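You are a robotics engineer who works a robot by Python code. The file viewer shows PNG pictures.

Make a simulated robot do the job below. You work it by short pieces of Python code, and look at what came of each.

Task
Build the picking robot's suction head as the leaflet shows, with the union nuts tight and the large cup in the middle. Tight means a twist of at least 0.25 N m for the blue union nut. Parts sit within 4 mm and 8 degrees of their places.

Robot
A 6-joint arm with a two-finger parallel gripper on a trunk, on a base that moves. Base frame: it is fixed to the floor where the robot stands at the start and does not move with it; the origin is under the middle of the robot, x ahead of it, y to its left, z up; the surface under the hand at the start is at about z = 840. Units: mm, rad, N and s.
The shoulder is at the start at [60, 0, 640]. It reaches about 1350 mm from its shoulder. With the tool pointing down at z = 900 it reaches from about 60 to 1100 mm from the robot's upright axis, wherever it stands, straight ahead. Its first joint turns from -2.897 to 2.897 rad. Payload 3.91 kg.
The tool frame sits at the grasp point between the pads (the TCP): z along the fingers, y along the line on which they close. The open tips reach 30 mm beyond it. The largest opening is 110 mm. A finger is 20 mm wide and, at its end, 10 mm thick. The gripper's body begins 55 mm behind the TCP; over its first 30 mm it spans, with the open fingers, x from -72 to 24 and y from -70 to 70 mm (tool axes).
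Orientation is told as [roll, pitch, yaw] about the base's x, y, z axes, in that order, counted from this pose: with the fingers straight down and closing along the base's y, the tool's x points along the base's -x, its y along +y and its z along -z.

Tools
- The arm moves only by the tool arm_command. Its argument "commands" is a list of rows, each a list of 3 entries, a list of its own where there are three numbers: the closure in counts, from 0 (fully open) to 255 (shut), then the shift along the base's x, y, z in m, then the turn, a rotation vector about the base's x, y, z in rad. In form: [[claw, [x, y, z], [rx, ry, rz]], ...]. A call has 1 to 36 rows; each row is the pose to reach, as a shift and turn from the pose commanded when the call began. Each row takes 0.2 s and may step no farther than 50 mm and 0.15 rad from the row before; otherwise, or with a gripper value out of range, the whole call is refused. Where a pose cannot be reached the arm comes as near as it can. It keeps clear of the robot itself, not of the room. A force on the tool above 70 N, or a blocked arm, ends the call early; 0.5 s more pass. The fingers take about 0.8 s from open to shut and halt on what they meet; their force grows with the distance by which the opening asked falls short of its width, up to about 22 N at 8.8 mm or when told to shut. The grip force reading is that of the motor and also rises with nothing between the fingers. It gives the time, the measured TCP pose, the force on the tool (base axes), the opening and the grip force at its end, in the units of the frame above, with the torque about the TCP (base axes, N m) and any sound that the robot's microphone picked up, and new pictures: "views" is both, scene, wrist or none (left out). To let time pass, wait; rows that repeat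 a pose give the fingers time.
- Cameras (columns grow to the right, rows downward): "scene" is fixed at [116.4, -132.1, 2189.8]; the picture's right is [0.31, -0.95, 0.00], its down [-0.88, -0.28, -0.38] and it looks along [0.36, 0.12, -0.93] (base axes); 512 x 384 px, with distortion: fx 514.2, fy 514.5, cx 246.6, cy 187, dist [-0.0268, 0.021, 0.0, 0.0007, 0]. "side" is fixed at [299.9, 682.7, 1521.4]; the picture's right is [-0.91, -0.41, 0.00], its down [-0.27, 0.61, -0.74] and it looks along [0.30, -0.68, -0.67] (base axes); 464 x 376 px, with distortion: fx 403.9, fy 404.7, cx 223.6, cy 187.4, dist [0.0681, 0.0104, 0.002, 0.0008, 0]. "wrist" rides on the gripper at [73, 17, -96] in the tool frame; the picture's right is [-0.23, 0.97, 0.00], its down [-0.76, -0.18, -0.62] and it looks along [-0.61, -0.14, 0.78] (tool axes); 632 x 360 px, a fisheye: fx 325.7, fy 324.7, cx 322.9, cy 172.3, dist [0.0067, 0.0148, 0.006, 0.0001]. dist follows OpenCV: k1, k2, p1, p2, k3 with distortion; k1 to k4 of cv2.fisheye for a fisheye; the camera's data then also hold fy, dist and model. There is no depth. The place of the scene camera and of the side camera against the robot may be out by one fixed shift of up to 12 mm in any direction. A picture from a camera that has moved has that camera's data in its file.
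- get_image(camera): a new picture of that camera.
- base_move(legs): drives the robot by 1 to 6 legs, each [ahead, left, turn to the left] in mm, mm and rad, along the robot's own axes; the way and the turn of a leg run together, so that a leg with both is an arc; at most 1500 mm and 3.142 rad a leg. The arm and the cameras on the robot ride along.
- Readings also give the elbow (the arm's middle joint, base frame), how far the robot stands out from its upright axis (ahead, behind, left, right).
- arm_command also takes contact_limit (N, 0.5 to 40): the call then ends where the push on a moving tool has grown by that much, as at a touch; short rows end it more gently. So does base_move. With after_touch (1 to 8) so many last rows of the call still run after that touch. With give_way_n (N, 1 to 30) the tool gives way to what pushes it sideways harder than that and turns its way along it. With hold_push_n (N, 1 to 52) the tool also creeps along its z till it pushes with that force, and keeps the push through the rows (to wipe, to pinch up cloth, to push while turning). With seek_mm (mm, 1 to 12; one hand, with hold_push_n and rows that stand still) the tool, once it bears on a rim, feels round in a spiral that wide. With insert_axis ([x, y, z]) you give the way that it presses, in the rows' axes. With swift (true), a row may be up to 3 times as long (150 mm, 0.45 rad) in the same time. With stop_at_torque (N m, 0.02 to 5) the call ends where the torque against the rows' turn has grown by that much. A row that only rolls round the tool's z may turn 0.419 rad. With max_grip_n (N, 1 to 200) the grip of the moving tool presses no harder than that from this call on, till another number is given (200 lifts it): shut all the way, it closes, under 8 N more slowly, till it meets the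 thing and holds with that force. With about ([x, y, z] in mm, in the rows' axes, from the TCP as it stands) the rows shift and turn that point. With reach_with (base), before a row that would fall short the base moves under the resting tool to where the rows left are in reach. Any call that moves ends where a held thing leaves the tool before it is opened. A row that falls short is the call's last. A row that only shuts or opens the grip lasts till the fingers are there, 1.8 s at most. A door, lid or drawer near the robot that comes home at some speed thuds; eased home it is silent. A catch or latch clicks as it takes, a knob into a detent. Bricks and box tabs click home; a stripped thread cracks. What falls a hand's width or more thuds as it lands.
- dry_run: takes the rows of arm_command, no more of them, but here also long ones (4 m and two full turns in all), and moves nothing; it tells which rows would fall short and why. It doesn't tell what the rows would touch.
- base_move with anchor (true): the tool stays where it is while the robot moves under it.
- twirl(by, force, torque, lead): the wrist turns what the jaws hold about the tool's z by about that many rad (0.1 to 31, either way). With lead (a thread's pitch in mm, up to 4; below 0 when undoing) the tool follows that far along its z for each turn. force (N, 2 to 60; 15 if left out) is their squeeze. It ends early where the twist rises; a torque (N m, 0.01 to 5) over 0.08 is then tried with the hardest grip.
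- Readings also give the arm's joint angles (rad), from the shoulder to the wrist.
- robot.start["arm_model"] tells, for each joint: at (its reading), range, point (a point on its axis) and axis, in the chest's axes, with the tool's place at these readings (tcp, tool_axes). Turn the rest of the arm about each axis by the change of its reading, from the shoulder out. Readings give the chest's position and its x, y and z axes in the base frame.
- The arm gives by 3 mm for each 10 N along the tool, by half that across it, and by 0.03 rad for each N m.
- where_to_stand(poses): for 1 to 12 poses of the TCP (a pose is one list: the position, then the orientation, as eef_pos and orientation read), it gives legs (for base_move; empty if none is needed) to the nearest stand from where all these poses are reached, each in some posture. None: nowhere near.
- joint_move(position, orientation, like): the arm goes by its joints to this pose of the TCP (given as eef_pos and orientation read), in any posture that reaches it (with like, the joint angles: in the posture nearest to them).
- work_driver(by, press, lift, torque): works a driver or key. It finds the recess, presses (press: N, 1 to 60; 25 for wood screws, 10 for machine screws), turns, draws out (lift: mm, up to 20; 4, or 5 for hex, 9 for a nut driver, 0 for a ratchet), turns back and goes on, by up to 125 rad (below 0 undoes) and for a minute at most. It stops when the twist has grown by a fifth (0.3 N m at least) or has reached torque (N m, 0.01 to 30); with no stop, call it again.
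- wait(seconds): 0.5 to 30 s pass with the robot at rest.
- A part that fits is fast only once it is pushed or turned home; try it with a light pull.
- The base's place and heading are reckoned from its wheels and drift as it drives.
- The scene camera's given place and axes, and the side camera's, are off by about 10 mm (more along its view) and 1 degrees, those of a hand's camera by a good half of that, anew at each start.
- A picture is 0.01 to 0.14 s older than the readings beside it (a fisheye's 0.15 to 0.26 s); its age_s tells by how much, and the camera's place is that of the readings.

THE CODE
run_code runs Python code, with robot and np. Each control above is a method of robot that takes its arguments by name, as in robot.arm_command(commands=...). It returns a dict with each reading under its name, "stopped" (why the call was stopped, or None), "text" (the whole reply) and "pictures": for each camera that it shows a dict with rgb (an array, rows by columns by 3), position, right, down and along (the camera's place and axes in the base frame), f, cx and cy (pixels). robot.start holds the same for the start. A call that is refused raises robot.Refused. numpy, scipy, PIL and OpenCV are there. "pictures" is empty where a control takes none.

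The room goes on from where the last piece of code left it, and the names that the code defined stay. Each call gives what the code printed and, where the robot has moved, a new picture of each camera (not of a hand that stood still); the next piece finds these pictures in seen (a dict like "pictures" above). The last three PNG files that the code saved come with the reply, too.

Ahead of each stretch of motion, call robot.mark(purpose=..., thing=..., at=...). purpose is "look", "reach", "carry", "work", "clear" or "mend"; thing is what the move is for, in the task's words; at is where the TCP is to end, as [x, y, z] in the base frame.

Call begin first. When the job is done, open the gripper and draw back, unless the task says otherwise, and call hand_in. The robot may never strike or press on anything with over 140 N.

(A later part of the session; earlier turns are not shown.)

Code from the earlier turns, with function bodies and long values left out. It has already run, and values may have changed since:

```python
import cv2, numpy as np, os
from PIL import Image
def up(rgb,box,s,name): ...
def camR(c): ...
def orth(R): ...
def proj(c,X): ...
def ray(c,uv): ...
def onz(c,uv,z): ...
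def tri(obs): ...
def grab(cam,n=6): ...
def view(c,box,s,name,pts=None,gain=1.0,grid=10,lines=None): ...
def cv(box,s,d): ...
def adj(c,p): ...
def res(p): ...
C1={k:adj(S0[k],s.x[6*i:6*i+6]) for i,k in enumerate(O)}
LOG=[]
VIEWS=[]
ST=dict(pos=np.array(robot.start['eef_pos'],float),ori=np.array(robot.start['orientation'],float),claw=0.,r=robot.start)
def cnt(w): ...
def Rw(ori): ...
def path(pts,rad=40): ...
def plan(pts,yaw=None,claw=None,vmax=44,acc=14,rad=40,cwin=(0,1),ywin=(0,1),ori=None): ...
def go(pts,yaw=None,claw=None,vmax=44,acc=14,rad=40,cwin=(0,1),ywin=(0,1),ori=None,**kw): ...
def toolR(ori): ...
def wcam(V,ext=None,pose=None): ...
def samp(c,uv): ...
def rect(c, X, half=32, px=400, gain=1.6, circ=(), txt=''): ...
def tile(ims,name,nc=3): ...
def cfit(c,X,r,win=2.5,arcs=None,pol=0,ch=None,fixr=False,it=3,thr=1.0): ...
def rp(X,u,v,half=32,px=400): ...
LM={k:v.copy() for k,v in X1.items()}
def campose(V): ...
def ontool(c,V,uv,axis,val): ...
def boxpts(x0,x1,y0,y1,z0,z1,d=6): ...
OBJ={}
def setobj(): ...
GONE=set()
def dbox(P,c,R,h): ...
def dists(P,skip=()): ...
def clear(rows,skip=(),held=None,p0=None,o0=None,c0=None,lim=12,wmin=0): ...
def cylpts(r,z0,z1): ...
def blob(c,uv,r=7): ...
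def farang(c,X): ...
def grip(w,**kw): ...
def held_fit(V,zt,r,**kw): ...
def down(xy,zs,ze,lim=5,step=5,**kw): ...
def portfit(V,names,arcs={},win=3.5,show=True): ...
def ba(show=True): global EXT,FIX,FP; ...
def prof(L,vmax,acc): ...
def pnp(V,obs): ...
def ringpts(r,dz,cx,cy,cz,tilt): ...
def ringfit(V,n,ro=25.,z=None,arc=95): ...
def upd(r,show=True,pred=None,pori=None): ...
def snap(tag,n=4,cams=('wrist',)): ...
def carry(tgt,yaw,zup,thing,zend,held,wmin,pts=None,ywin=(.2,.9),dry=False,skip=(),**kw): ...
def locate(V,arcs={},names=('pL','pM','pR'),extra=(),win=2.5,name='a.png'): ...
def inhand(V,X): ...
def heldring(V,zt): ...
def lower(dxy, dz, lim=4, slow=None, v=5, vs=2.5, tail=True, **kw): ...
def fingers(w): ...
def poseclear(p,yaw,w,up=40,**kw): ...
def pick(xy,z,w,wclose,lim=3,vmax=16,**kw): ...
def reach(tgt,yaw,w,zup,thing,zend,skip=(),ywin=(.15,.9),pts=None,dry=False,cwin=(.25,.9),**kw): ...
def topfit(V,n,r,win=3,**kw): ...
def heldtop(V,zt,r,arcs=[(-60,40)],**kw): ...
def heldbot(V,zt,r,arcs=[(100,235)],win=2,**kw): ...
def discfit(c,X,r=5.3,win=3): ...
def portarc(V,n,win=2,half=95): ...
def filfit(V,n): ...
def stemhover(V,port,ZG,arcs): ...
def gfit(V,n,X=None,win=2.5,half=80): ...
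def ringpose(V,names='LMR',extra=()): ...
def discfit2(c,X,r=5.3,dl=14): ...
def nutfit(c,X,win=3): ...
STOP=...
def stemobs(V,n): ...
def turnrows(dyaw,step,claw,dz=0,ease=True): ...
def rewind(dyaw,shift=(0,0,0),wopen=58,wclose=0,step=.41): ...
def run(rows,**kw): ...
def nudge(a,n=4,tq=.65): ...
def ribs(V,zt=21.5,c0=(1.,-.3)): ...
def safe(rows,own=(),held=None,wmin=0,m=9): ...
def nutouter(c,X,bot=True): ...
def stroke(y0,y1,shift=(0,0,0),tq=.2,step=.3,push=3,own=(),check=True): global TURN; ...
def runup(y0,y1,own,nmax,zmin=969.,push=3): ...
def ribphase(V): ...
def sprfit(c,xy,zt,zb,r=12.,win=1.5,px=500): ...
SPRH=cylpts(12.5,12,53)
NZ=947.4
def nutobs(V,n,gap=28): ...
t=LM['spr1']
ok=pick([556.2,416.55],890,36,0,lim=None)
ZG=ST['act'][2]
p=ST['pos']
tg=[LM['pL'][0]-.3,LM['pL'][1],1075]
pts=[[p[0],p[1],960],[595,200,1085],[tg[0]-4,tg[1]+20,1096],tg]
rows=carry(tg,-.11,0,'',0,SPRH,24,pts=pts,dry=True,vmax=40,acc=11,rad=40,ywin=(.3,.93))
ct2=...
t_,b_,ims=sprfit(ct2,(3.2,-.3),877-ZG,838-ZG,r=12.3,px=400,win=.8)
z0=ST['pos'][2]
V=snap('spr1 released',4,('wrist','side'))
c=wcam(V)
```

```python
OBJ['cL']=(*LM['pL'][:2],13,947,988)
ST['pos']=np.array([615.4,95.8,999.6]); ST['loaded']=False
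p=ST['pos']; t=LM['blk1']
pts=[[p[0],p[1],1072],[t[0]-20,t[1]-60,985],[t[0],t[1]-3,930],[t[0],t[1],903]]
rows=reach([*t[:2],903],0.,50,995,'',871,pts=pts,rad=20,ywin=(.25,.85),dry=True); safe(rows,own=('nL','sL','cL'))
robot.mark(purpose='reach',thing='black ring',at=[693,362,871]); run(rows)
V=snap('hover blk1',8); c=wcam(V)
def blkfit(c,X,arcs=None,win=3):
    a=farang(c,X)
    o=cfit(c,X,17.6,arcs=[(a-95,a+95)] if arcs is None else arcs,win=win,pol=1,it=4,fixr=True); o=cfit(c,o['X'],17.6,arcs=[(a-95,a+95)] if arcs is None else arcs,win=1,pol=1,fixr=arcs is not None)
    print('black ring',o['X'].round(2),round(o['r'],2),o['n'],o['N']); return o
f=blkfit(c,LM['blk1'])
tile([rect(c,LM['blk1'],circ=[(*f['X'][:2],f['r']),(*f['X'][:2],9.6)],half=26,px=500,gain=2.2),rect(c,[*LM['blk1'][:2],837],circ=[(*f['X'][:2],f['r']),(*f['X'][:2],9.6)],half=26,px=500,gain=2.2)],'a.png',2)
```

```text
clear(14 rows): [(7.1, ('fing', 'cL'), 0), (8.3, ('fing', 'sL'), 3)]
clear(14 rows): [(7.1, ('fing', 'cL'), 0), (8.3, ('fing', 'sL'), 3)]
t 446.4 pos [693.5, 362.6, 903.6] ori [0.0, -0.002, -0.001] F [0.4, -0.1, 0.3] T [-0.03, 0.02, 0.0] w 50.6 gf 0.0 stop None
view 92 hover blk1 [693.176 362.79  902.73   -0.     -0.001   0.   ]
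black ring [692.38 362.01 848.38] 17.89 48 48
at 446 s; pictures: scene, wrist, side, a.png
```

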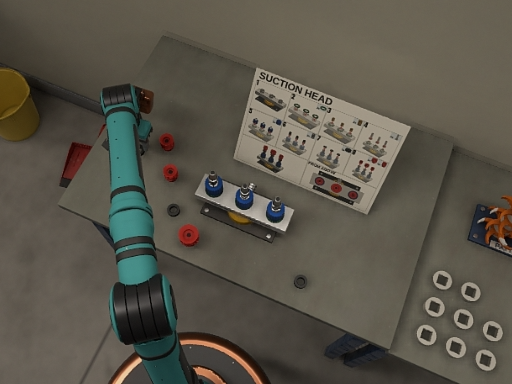

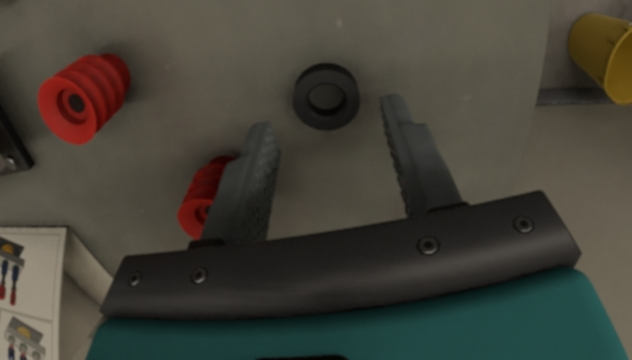

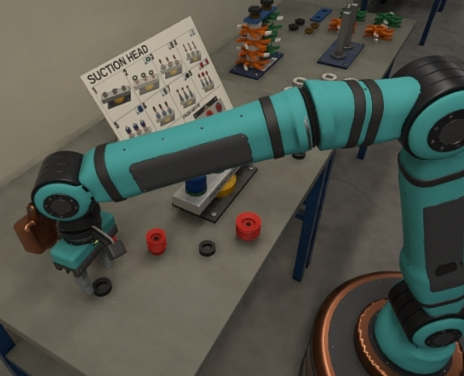

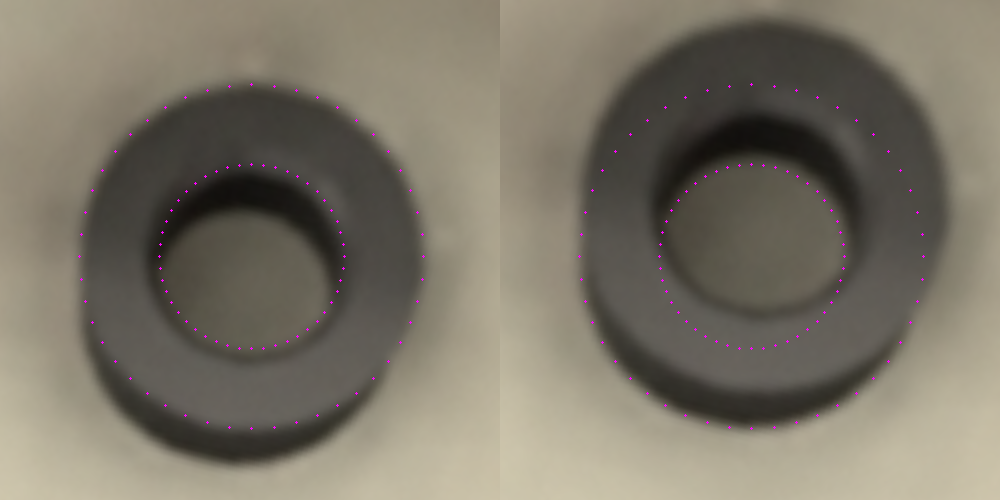

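```python
BLKH=cylpts(18,23,34.5)
def blk_pick_carry(n,f,port,pts_fn,ywin=(.3,.93)):
    global ZG,V
    ST['pos']=V['pose'][:3].copy()
    ok=pick(f['X'][:2],871.5,46,0,lim=None); ZG=ST['act'][2]
    GONE.add(n); setobj()
    p=ST['pos']; tg=[LM['p'+port][0],LM['p'+port][1],1057]
    rows=carry(tg,-.11,0,'',0,BLKH,35,pts=pts_fn(p,tg),dry=True,vmax=40,acc=11,rad=40,ywin=ywin); safe(rows,held=BLKH,wmin=35,m=8)
    if not(ok and 33<ST['r']['grip_width']<38): return None
    robot.mark(purpose='carry',thing='black ring to stem',at=[float(tg[0]),float(tg[1]),1022]); r=run(rows)
    V=snap(n+' over '+port,8)
    if r['stopped']: return None
    pnp(V,[stemobs(V,o) for o in 'LMR' if o!=port and not(port=='R' and o=='L')]+([(STOP['L'],None,1)][:0])); c=wcam(V); ph=inhand(V,STOP[port]); print('stem in hand',ph)
    ct=wcam(V,pose=np.zeros(6)); g=blkfit(ct,[0,-.3,848.4-ZG],arcs=[(-62,38)])
    gb=cfit(ct,[*g['X'][:2],837.3-ZG],17.8,arcs=[(120,215)],win=2,fixr=True); print('bottom',gb['X'].round(2),gb['n'],gb['N'])
    tile([rect(ct,g['X'],circ=[(*g['X'][:2],17.8),(*g['X'][:2],9.6)],half=26,gain=2.2),rect(ct,gb['X'],circ=[(*gb['X'][:2],17.8)],half=26,gain=2.2),rect(c,STOP[port],circ=[(*STOP[port][:2],5.3),(*STOP[port][:2],8)],half=26,gain=2.2),rect(c,[*STOP[port][:2],NZ],circ=[(*STOP[port][:2],23.3)])],'a.png',4)
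    ST['pos']=V['pose'][:3].copy(); return ph,g,gb
R_=blk_pick_carry('blk1',f,'L',lambda p,tg:[[p[0],p[1],950],[645,190,1065],[tg[0]+5,tg[1]+20,1078],tg])
```

```text
t 447.7 pos [692.4, 362.8, 873.0] ori [-0.002, -0.002, -0.001] F [0.0, 0.1, -1.4] T [-0.05, -0.02, 0.01] w 46.7 gf 0.0 stop None
t 448.5 pos [692.6, 362.6, 872.7] ori [-0.002, 0.0, -0.001] F [-0.2, 0.5, 0.9] T [0.05, 0.0, 0.05] w 35.3 gf 22.1 stop None
    {'mean force': [-0.28, 0.42, 0.65]}
clear(15 rows): [(2.9, ('held', 'table'), 0), (4.7, ('fing', 'table'), 0)]
clear(15 rows): [(2.9, ('held', 'table'), 0), (4.7, ('fing', 'table'), 0), (12.4, ('held', 'sL'), 14), (13.4, ('fing', 'sL'), 14)]
t 451.9 pos [619.8, 96.3, 1057.9] ori [0.001, 0.001, -0.112] F [0.2, 0.3, -0.8] T [-0.03, -0.02, -0.01] w 35.2 gf 22.5 stop None
view 93 blk1 over L [ 619.488   96.493 1057.063    0.002   -0.      -0.111]
stem M [-0.2  -0.28  0.  ] 5.41 89 [ 0.11 -0.58  0.  ] 5.09 60
stem R [ 0.47 -1.7   0.  ] 5.61 67 [ 0.57 -1.69  0.  ] 5.09 50
pose [ 619.464   96.794 1056.605    0.002   -0.      -0.112] d [-0.024  0.3   -0.458  0.001  0.    -0.   ] res [-0.1  0.5  0.2 -0.8]
stem in hand [ -0.48291982  -0.67457909 -42.90317964]
black ring [ -1.5   -0.05 -23.86] 17.6 25 25
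bottom [ -1.07  -0.04 -34.96] 20 24
at 452 s; pictures: scene, wrist, side, a.png
```

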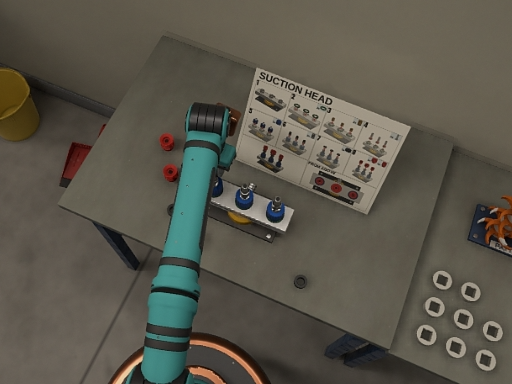

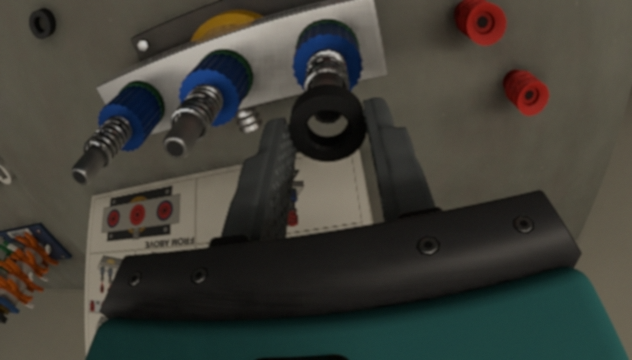

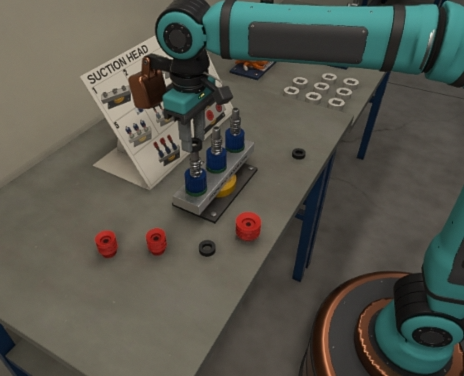

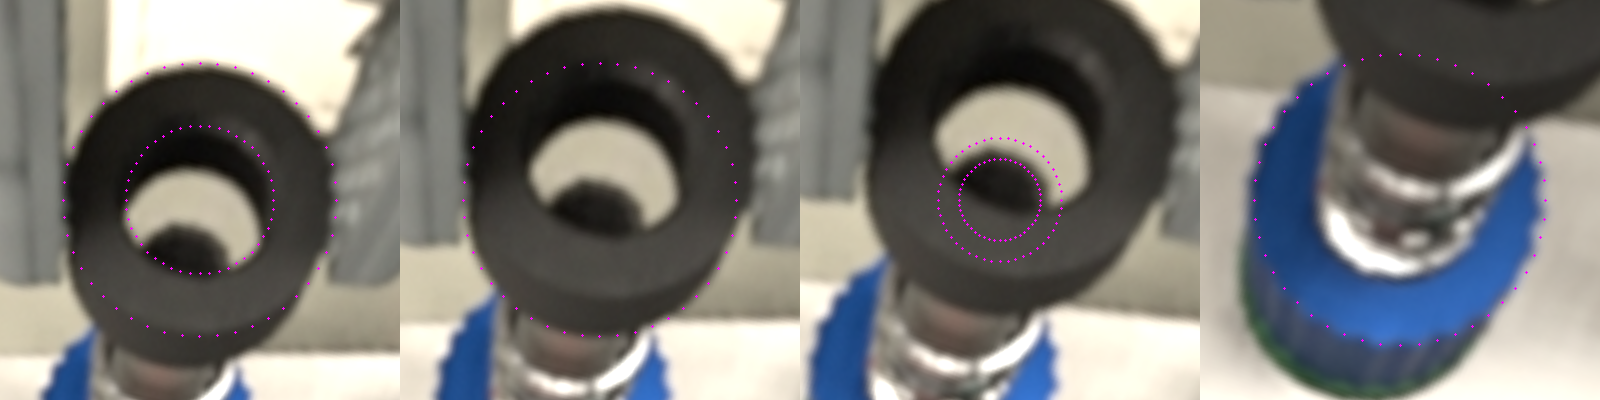

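```python
def blk_place(R_,port):
    ph,g,gb=R_; z0=ST['pos'][2]
    r=lower(ph[:2]-(g['X'][:2]+gb['X'][:2])/2-[0,-.1],z0-(987+ZG-837-1),lim=4,slow=(7,13),vs=3)
    zb=ST['act'][2]-(ZG-837); print('went',z0-ST['act'][2],'ring bottom',zb)
    if zb<991:
        robot.mark(purpose='clear',thing='black ring',at=[float(x) for x in ST['act']]); grip(50); OBJ['b'+port]=(*LM['p'+port][:2],18.5,987,999.5); return True
    return False
ok=blk_place(R_,'L')
V=snap('blk1 released',4,('wrist','side')); c=wcam(V)
view(c,(0,0,500,260),2,'a.png',gain=1.5,grid=20)
for y in(0,.2,.4): print(y); poseclear([*LM['blk2'][:2],871.5],y,50,up=40,skip=('table','blk2'),lim=35)
```

```text
t 453.7 pos [619.1, 94.3, 1043.1] ori [0.001, 0.002, -0.112] F [-1.5, 0.6, -0.2] T [-0.02, 0.01, -0.01] w 35.2 gf 22.0 stop stopped in row 7: the force on the tool changed by as much as was asked; the commanded pose now lies on the row's line, as far along as the tool got
went 13.504746684840711 ring bottom 1007.8387499999999
view 94 blk1 released [ 619.276   94.621 1043.091    0.002    0.001   -0.112]
0
clear(2 rows): [(20.5, ('box', 'cupB'), 1), (21.9, ('box', 'manifold'), 1), (26.0, ('body', 'manifold'), 1), (32.8, ('body', 'nL'), 0), (33.7, ('fing', 'manifold'), 1), (34.0, ('fing', 'cupL'), 0)]
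0.2
clear(2 rows): [(20.0, ('body', 'manifold'), 1), (20.5, ('box', 'cupB'), 1), (26.2, ('body', 'nL'), 0), (27.7, ('fing', 'manifold'), 1), (33.7, ('body', 'pL'), 1), (33.7, ('body', 'sLf'), 1)]
0.4
clear(2 rows): [(19.5, ('body', 'manifold'), 1), (20.5, ('box', 'cupB'), 1), (25.3, ('fing', 'manifold'), 1), (26.4, ('body', 'nL'), 0), (33.9, ('body', 'pL'), 1), (33.9, ('body', 'sLf'), 1)]
at 454 s; pictures: scene, wrist, side, a.png
```

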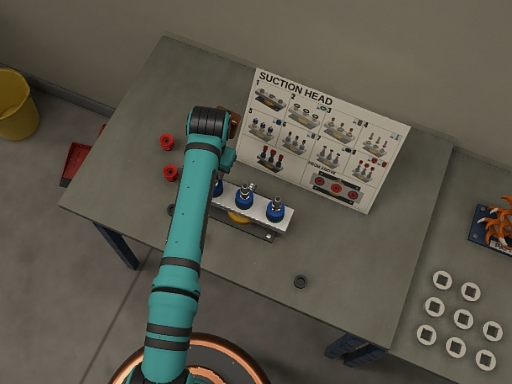

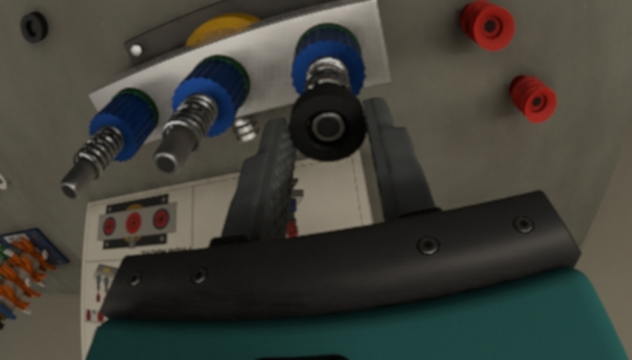

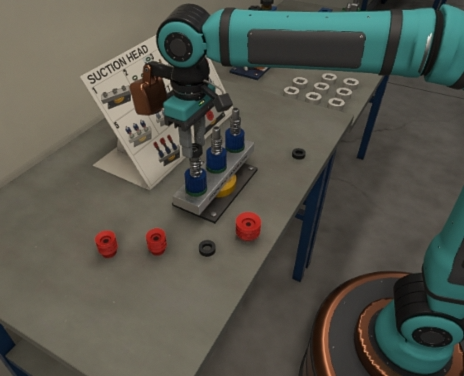

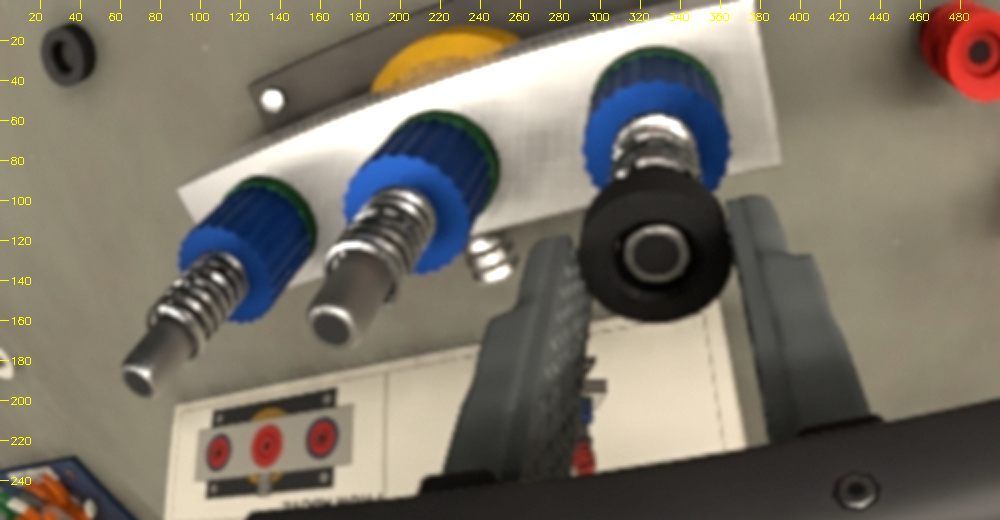

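```python
V=VIEWS[94]; pnp(V,[stemobs(V,'M'),stemobs(V,'R')]); c=wcam(V); ct=wcam(V,pose=np.zeros(6))
zs=V['pose'][2]-1013.7
q=cfit(ct,[0,0,-zs],5.4,win=2,pol=1,it=4); g=blkfit(ct,[-1,-.1,848.4-ZG],arcs=[(-62,38)]); print('stem',q['X'],q['r'],q['n'],'zs',zs)
tile([rect(ct,g['X'],circ=[(*g['X'][:2],17.8),(*g['X'][:2],9.6)],half=22,gain=3,px=600),rect(ct,[*g['X'][:2],-zs],circ=[(*q['X'][:2],5.4),(*g['X'][:2],9.6)],half=22,gain=3,px=600)],'a.png',2)
```

```text
stem M [ 0.2  -2.95  0.  ] 5.56 90 [ 0.52 -3.29  0.  ] 5.25 60
stem R [ 1.11 -5.14  0.  ] 5.84 66 [ 1.08 -5.12  0.  ] 5.24 46
pose [ 619.17    96.954 1042.028    0.003    0.002   -0.112] d [-0.105  2.333 -1.063  0.001  0.    -0.001] res [ 0.1  0.5  0.3 -1. ]
black ring [ -1.47  -0.07 -23.86] 17.6 24 25
stem [ -0.33664096   0.03503773 -28.32815739] 5.486215020238917 86 zs 28.328157391648347
at 454 s; pictures: a.png
```

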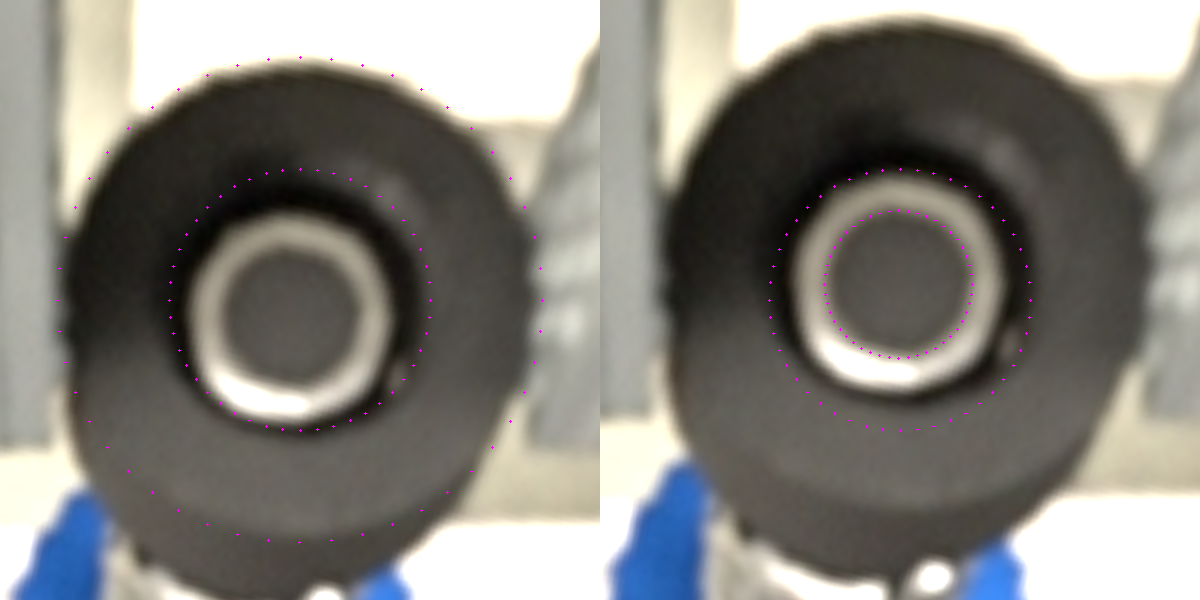

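```python
k=int(ST['claw']); rows=[[k,[.0006,0,z/1e3],[0,0,0]] for z in(-1,-4,-8,-12,-16,-19,-21,-22)]
r=run(rows,contact_limit=9)
zb=ST['act'][2]-(ZG-837); print('ring bottom',zb)
if zb<991:
    robot.mark(purpose='clear',thing='black ring',at=[float(x) for x in ST['act']]); grip(50); OBJ['bL']=(*LM['pL'][:2],18.5,987,999.5)
V=snap('blk1 released',4,('wrist','side')); c=wcam(V)
view(c,(100,0,500,260),3,'a.png',gain=1.5,grid=20); view(V['side'],(160,90,270,210),6,'b.png',gain=1.2)
```

```text
t 455.9 pos [619.6, 95.0, 1027.9] ori [0.003, 0.002, -0.112] F [-1.7, 1.5, 0.8] T [0.04, 0.01, 0.01] w 35.2 gf 22.0 stop stopped in row 8: the force on the tool changed by as much as was asked; the commanded pose now lies on the row's line, as far along as the tool got
ring bottom 992.6387500000001
view 95 blk1 released [ 619.759   95.589 1027.654    0.003    0.001   -0.111]
at 456 s; pictures: scene, wrist, side, a.png, b.png
```

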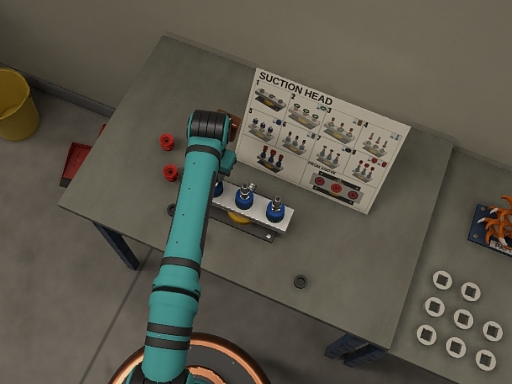

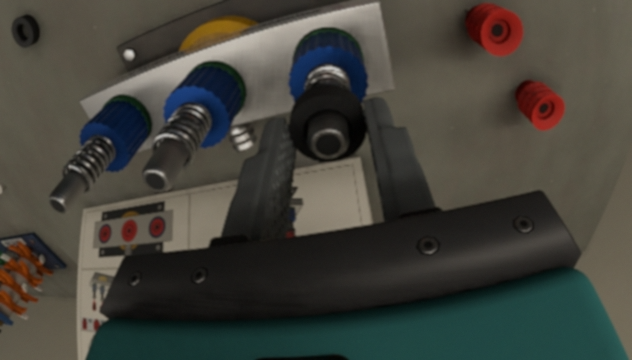

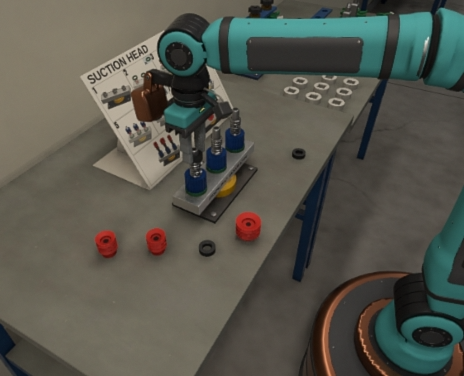

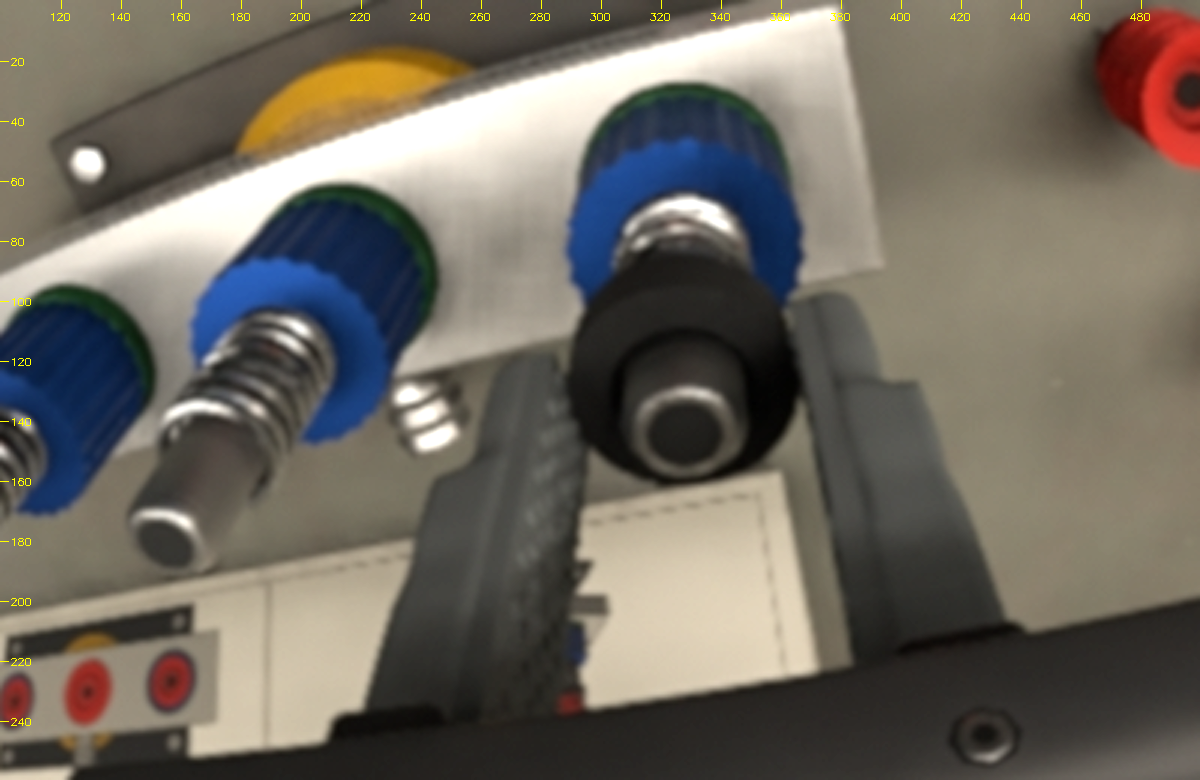

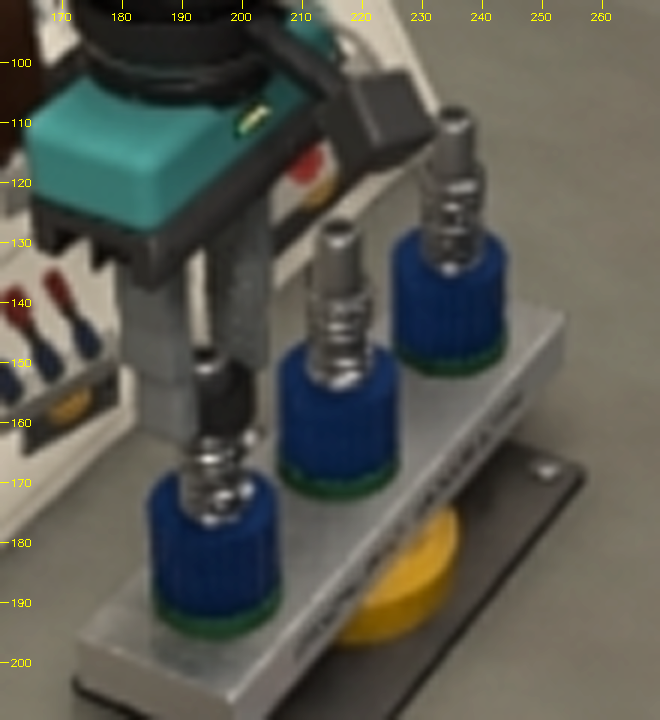

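```python
import inspect
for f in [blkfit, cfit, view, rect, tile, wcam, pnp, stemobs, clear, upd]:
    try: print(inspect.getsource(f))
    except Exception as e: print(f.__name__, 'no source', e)
V=snap('blk1 on stem',6,cams=('wrist','side','scene'))
print(type(V['side']), V['side'].keys() if hasattr(V['side'],'keys') else '')
print(C1.keys(), C1['side'].keys())
```

```text
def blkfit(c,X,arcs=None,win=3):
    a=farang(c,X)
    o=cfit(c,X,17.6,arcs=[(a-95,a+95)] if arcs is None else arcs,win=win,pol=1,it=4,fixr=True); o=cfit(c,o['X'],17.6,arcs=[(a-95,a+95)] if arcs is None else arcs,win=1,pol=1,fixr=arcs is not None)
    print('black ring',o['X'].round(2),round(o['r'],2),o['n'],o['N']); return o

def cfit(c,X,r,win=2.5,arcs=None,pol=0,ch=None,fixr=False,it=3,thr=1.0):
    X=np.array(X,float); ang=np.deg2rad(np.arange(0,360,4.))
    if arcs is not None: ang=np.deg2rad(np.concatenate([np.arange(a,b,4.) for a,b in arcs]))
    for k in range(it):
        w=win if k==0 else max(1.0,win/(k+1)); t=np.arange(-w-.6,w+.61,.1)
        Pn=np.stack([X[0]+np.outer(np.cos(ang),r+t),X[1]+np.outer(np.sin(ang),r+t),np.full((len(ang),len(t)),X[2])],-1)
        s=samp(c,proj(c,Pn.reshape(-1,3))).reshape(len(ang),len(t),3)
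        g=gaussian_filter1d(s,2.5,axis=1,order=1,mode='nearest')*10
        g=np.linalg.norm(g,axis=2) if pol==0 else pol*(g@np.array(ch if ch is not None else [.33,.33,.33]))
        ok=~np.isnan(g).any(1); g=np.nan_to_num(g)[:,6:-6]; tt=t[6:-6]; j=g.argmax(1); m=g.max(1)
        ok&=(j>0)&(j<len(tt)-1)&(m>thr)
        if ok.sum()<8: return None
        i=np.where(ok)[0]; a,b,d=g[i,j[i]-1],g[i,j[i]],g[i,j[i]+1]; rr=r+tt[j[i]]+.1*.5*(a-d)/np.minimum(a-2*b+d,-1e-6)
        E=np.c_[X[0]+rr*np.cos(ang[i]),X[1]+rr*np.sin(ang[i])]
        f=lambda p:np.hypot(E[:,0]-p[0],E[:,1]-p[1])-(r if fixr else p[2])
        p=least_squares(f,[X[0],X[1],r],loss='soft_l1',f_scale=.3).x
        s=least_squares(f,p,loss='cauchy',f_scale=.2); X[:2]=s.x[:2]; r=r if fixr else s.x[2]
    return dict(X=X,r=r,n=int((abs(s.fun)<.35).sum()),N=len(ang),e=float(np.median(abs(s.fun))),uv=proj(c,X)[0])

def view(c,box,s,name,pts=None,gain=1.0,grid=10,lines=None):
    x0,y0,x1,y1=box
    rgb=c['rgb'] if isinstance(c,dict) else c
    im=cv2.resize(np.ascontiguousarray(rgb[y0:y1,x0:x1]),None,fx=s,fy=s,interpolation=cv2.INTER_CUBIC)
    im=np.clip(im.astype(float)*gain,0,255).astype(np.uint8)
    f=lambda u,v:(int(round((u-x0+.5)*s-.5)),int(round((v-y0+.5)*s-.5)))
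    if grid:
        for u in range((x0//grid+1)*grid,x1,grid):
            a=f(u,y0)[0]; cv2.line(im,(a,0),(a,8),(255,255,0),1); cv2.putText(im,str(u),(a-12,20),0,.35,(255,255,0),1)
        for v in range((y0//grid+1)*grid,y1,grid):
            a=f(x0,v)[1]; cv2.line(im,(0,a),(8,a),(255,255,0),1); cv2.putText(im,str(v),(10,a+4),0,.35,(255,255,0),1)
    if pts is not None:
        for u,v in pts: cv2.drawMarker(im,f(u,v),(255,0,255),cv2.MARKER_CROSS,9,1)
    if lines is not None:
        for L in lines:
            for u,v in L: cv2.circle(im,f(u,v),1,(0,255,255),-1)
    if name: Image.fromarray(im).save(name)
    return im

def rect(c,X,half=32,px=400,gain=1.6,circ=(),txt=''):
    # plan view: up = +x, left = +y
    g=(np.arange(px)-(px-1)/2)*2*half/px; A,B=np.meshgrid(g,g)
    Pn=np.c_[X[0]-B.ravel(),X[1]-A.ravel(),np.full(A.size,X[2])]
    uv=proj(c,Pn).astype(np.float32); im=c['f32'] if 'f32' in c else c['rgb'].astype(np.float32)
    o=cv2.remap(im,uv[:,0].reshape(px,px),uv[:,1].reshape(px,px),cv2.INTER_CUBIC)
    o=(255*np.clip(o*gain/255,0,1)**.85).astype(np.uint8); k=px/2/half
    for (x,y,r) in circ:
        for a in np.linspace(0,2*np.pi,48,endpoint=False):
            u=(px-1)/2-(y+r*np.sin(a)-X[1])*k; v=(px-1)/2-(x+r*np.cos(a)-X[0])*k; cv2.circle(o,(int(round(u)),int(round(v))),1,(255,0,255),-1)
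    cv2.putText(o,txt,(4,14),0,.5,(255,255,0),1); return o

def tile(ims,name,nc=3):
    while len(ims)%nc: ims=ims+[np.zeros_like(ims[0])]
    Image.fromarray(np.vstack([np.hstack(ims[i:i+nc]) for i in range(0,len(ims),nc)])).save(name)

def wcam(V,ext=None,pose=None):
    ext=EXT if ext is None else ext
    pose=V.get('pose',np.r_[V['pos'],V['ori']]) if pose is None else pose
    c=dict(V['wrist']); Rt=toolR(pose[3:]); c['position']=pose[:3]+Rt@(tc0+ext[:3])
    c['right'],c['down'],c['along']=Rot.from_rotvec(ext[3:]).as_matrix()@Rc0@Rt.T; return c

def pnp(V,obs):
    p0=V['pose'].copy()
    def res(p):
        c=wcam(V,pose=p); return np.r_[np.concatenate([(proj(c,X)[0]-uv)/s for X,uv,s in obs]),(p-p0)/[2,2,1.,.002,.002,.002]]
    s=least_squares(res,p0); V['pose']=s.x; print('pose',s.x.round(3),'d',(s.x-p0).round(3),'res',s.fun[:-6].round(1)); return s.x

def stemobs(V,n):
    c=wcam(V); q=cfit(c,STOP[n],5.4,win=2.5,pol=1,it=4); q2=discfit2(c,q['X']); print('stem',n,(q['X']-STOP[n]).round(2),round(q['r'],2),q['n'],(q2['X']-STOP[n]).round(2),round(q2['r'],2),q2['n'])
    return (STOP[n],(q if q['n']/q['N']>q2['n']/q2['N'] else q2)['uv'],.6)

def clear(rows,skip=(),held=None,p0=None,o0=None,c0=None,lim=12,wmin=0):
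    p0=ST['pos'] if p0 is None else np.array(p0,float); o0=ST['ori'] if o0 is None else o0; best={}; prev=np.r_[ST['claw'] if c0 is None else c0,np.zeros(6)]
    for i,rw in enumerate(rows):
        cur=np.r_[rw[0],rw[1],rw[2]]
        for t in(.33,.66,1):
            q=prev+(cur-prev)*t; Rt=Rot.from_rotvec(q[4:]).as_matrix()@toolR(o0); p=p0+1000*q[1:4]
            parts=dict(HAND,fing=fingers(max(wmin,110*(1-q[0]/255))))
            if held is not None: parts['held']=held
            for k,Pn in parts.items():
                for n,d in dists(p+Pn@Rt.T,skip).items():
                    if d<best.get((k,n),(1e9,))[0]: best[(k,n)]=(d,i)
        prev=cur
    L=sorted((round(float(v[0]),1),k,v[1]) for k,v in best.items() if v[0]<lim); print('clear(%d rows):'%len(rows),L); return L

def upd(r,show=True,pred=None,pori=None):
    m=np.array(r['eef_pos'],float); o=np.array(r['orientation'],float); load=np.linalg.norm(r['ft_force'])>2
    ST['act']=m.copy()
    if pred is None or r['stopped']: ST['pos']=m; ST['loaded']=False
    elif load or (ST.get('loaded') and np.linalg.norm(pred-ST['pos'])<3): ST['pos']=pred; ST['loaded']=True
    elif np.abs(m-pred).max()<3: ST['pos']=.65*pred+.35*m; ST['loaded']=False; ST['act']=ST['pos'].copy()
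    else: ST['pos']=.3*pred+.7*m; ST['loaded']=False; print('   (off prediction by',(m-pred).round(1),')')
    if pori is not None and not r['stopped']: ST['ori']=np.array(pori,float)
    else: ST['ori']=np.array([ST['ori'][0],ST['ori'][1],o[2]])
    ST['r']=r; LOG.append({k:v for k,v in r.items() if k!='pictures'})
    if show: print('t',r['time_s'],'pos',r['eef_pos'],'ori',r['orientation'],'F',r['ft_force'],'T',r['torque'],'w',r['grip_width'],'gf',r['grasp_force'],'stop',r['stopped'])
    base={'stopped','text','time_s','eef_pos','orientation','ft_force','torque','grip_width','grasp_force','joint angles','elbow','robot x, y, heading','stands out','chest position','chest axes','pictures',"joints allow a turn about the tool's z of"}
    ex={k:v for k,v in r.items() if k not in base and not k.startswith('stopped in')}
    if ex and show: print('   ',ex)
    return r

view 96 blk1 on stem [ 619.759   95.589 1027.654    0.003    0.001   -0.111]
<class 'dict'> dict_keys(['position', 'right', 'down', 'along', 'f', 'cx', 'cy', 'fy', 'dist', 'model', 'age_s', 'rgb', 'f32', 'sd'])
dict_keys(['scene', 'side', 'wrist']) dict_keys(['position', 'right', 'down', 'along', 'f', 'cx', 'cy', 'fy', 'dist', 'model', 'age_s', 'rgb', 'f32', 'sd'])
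at 456 s; pictures: none, as the robot has not moved
```

```python
def cal(V,k):
    c=dict(C1[k]); c['rgb']=V[k]['rgb']; c['f32']=V[k]['f32']; return c
cs=cal(V,'side')
uv=proj(cs,np.array([[*LM['pM'][:2],980]]))[0]; print(uv)
u,v=uv.astype(int)
pts=np.array([[*LM[k][:2],z] for k in('pL','pM','pR') for z in(947.4,987.5,1013.7)])
view(cs,(u-50,v-50,u+50,v+50),9,'a.png',gain=1.5,pts=proj(cs,pts))
view(V['wrist'],(0,0,632,360),2,'b.png',gain=1.8,grid=50)
```

```text
[215.86978538 140.31542999]
at 456 s; pictures: a.png, b.png
```

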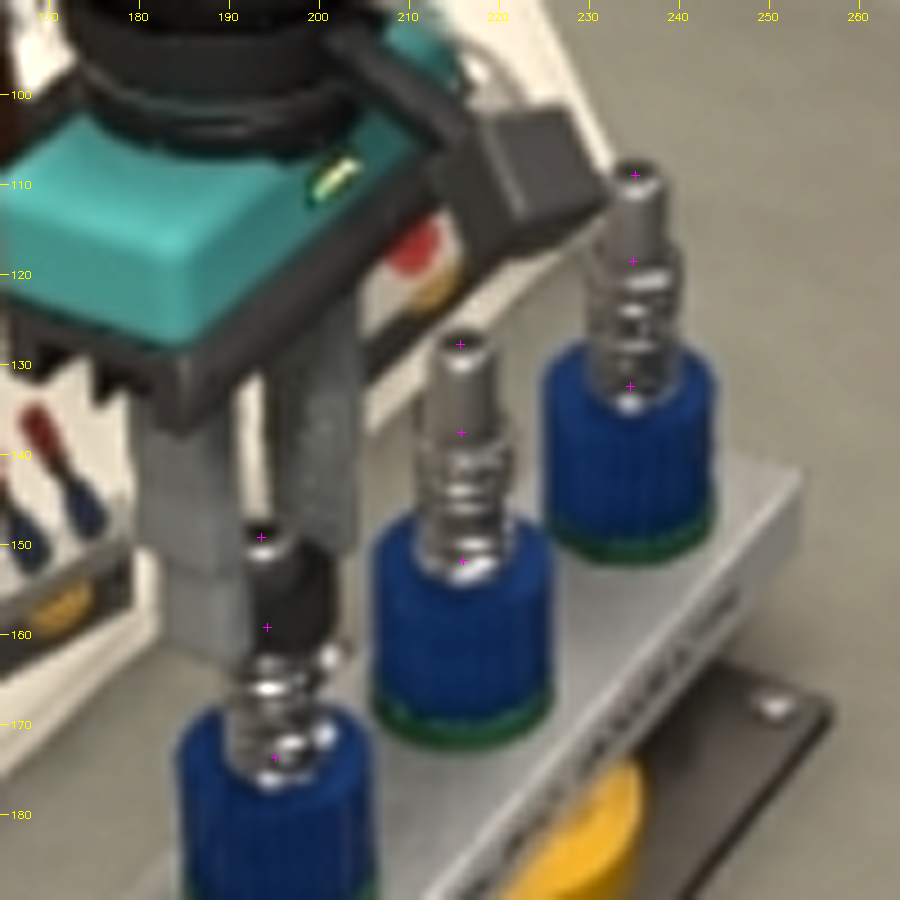

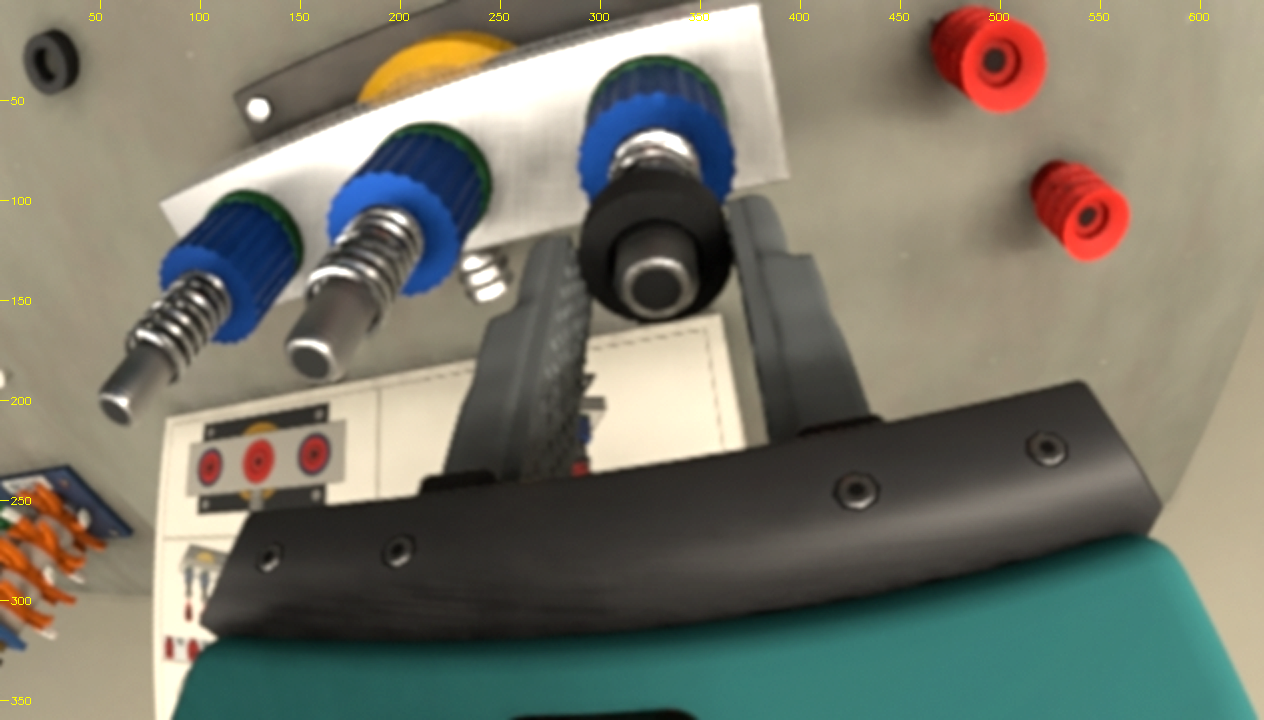

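```python
V0=V
robot.mark(purpose='clear',thing='black ring',at=[float(x) for x in ST['act']]); grip(50)
V=snap('blk1 released',6,cams=('wrist','side'))
cs=cal(V,'side')
view(cs,(u-50,v-50,u+50,v+50),9,'a.png',gain=1.5,pts=proj(cs,pts))
tile([view(W['wrist'],(260,20,400,180),5,None,gain=2.2,grid=20) for W in (V0,V)],'b.png',2)
```

```text
t 456.4 pos [621.9, 94.1, 1026.9] ori [0.001, 0.002, -0.112] F [0.4, 0.3, -0.3] T [0.02, 0.01, -0.02] w 49.9 gf 0.1 stop None
    {'mean force': [-0.47, 0.37, 0.4]}
view 97 blk1 released [ 620.617   94.829 1026.944    0.001    0.002   -0.111]
at 456 s; pictures: scene, wrist, side, a.png, b.png
```

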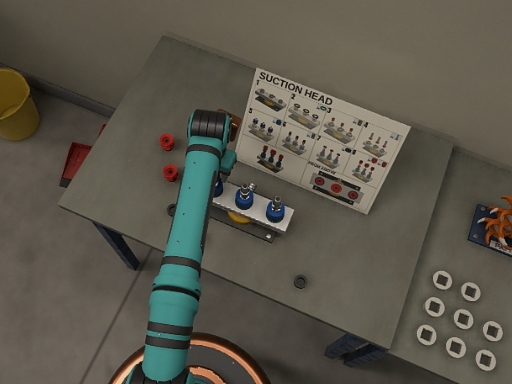

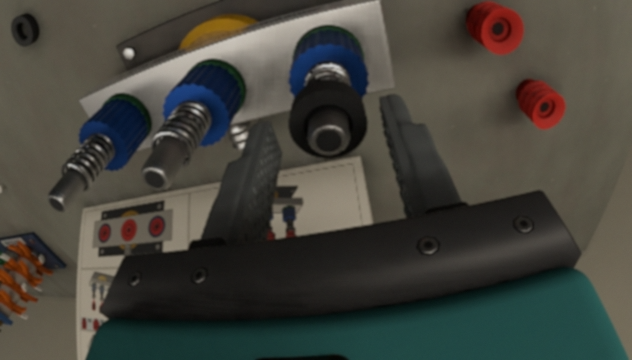

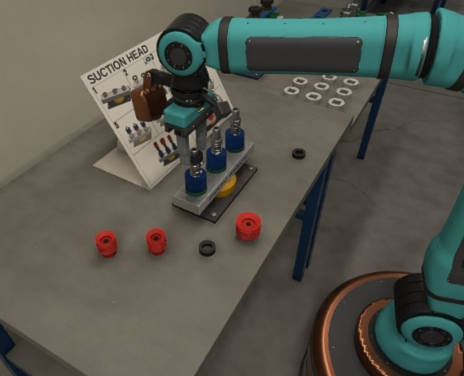

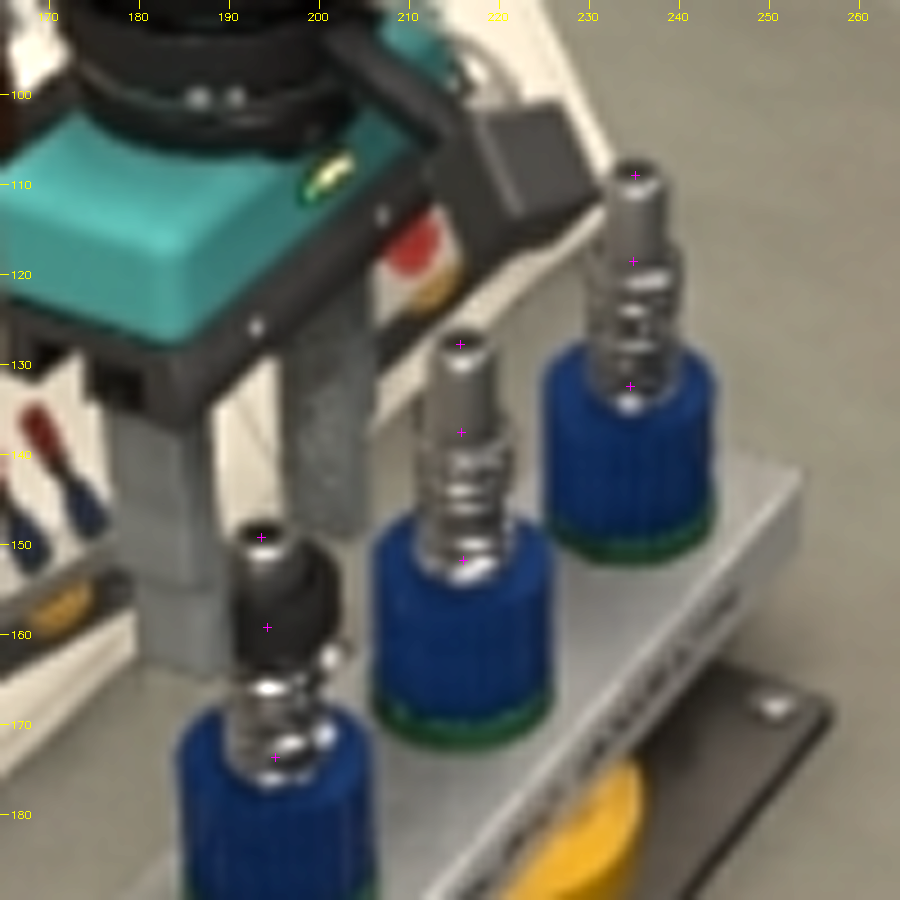

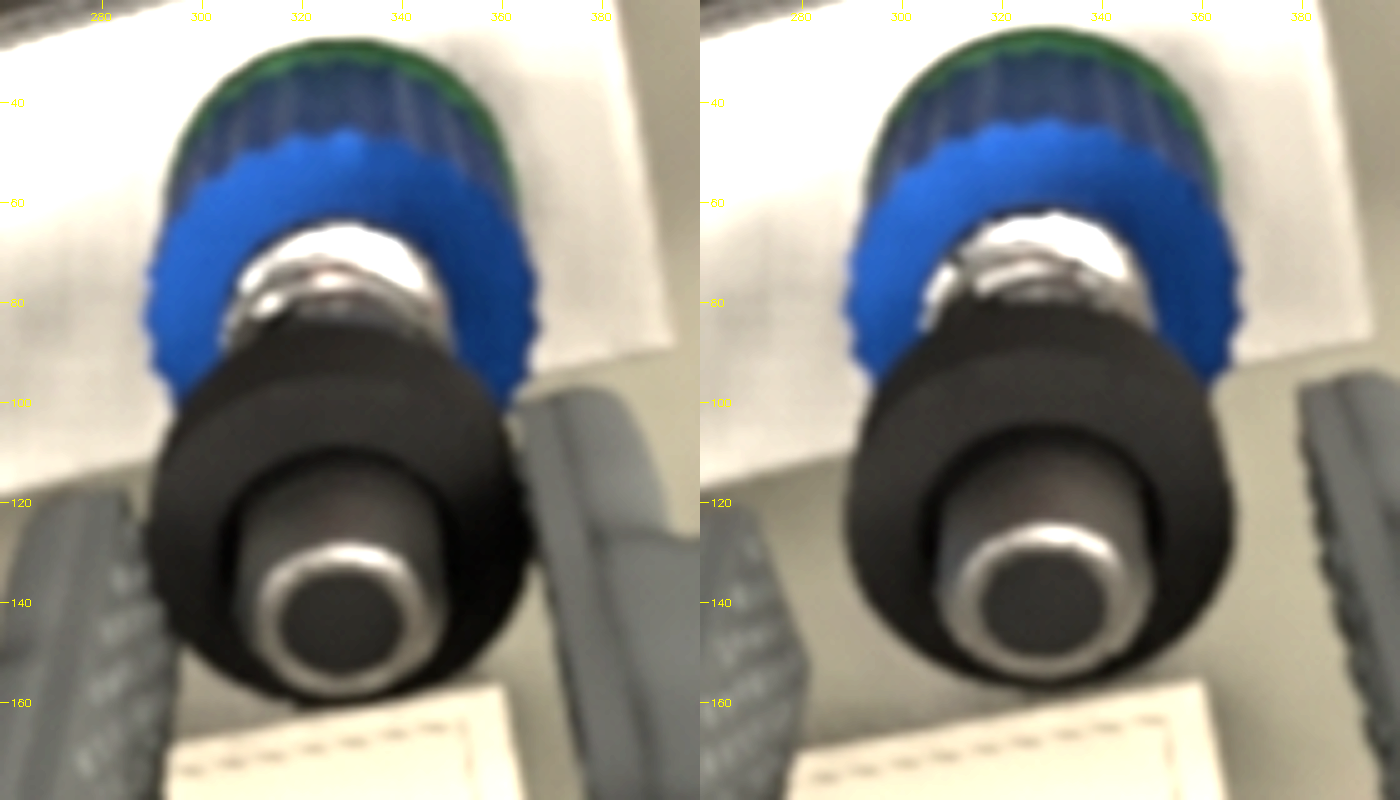

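```python
for l in LOG[-7:]: print(l['time_s'],l['eef_pos'],l['ft_force'],l['grip_width'],l['stopped'], {k:v for k,v in l.items() if k.startswith('stopped in') or k=='sound'})
BL=np.array([753,86,837.]);BR=np.array([699,-331,837.]);TL=np.array([897,67,1102.])
def leaf(c,u0,u1,v0,v1,px=600,gain=1.2):
    # u: 0..1 left to right, v: 0..1 top to bottom
    W=np.linalg.norm(BR-BL)*(u1-u0);H=np.linalg.norm(TL-BL)*(v1-v0); py=int(px*H/W)
    U,Vv=np.meshgrid(np.linspace(u0,u1,px),np.linspace(v0,v1,py))
    P=TL+U.reshape(-1,1)*(BR-BL)+Vv.reshape(-1,1)*(BL-TL)
    uv=proj(c,P).astype(np.float32); im=c['f32'] if 'f32' in c else c['rgb'].astype(np.float32)
    o=cv2.remap(im,uv[:,0].reshape(py,px),uv[:,1].reshape(py,px),cv2.INTER_CUBIC)
    return np.clip(o*gain,0,255).astype(np.uint8)
Image.fromarray(leaf(cal(VIEWS[0],'scene') if 'scene' in VIEWS[0] else cal(V0,'scene'),0,1,0,1,1100)).save('a.png')
P7=TL+.62*(BR-BL)+.55*(BL-TL)
cand=[]
for W in VIEWS:
    if 'wrist' not in W: continue
    c=wcam(W); uv=proj(c,P7)[0]; d=P7-c['position']
    if 0<uv[0]<632 and 0<uv[1]<360 and d@c['along']>0:
        n=np.cross(BR-BL,TL-BL); n/=np.linalg.norm(n)
        cand.append((round(np.linalg.norm(d)),round(abs(d@n)/np.linalg.norm(d),2),W['i'],W['tag'],uv.round()))
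for x in sorted(cand,key=lambda t:t[0])[:30]: print(x)
```

```text
446.4 [693.5, 362.6, 903.6] [0.4, -0.1, 0.3] 50.6 None {}
447.7 [692.4, 362.8, 873.0] [0.0, 0.1, -1.4] 46.7 None {}
448.5 [692.6, 362.6, 872.7] [-0.2, 0.5, 0.9] 35.3 None {}
451.9 [619.8, 96.3, 1057.9] [0.2, 0.3, -0.8] 35.2 None {}
453.7 [619.1, 94.3, 1043.1] [-1.5, 0.6, -0.2] 35.2 stopped in row 7: the force on the tool changed by as much as was asked; the commanded pose now lies on the row's line, as far along as the tool got {'stopped in row 7': "the force on the tool changed by as much as was asked; the commanded pose now lies on the row's line, as far along as the tool got"}
455.9 [619.6, 95.0, 1027.9] [-1.7, 1.5, 0.8] 35.2 stopped in row 8: the force on the tool changed by as much as was asked; the commanded pose now lies on the row's line, as far along as the tool got {'stopped in row 8': "the force on the tool changed by as much as was asked; the commanded pose now lies on the row's line, as far along as the tool got"}
456.4 [621.9, 94.1, 1026.9] [0.4, 0.3, -0.3] 49.9 None {}
Traceback (most recent call last):
  File "code121", line 19, in <module>
    cand.append((round(np.linalg.norm(d)),round(abs(d@n)/np.linalg.norm(d),2),W['i'],W['tag'],uv.round()))
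                                                                              ~^^^^^
KeyError: 'i'
at 456 s; pictures: a.png
```

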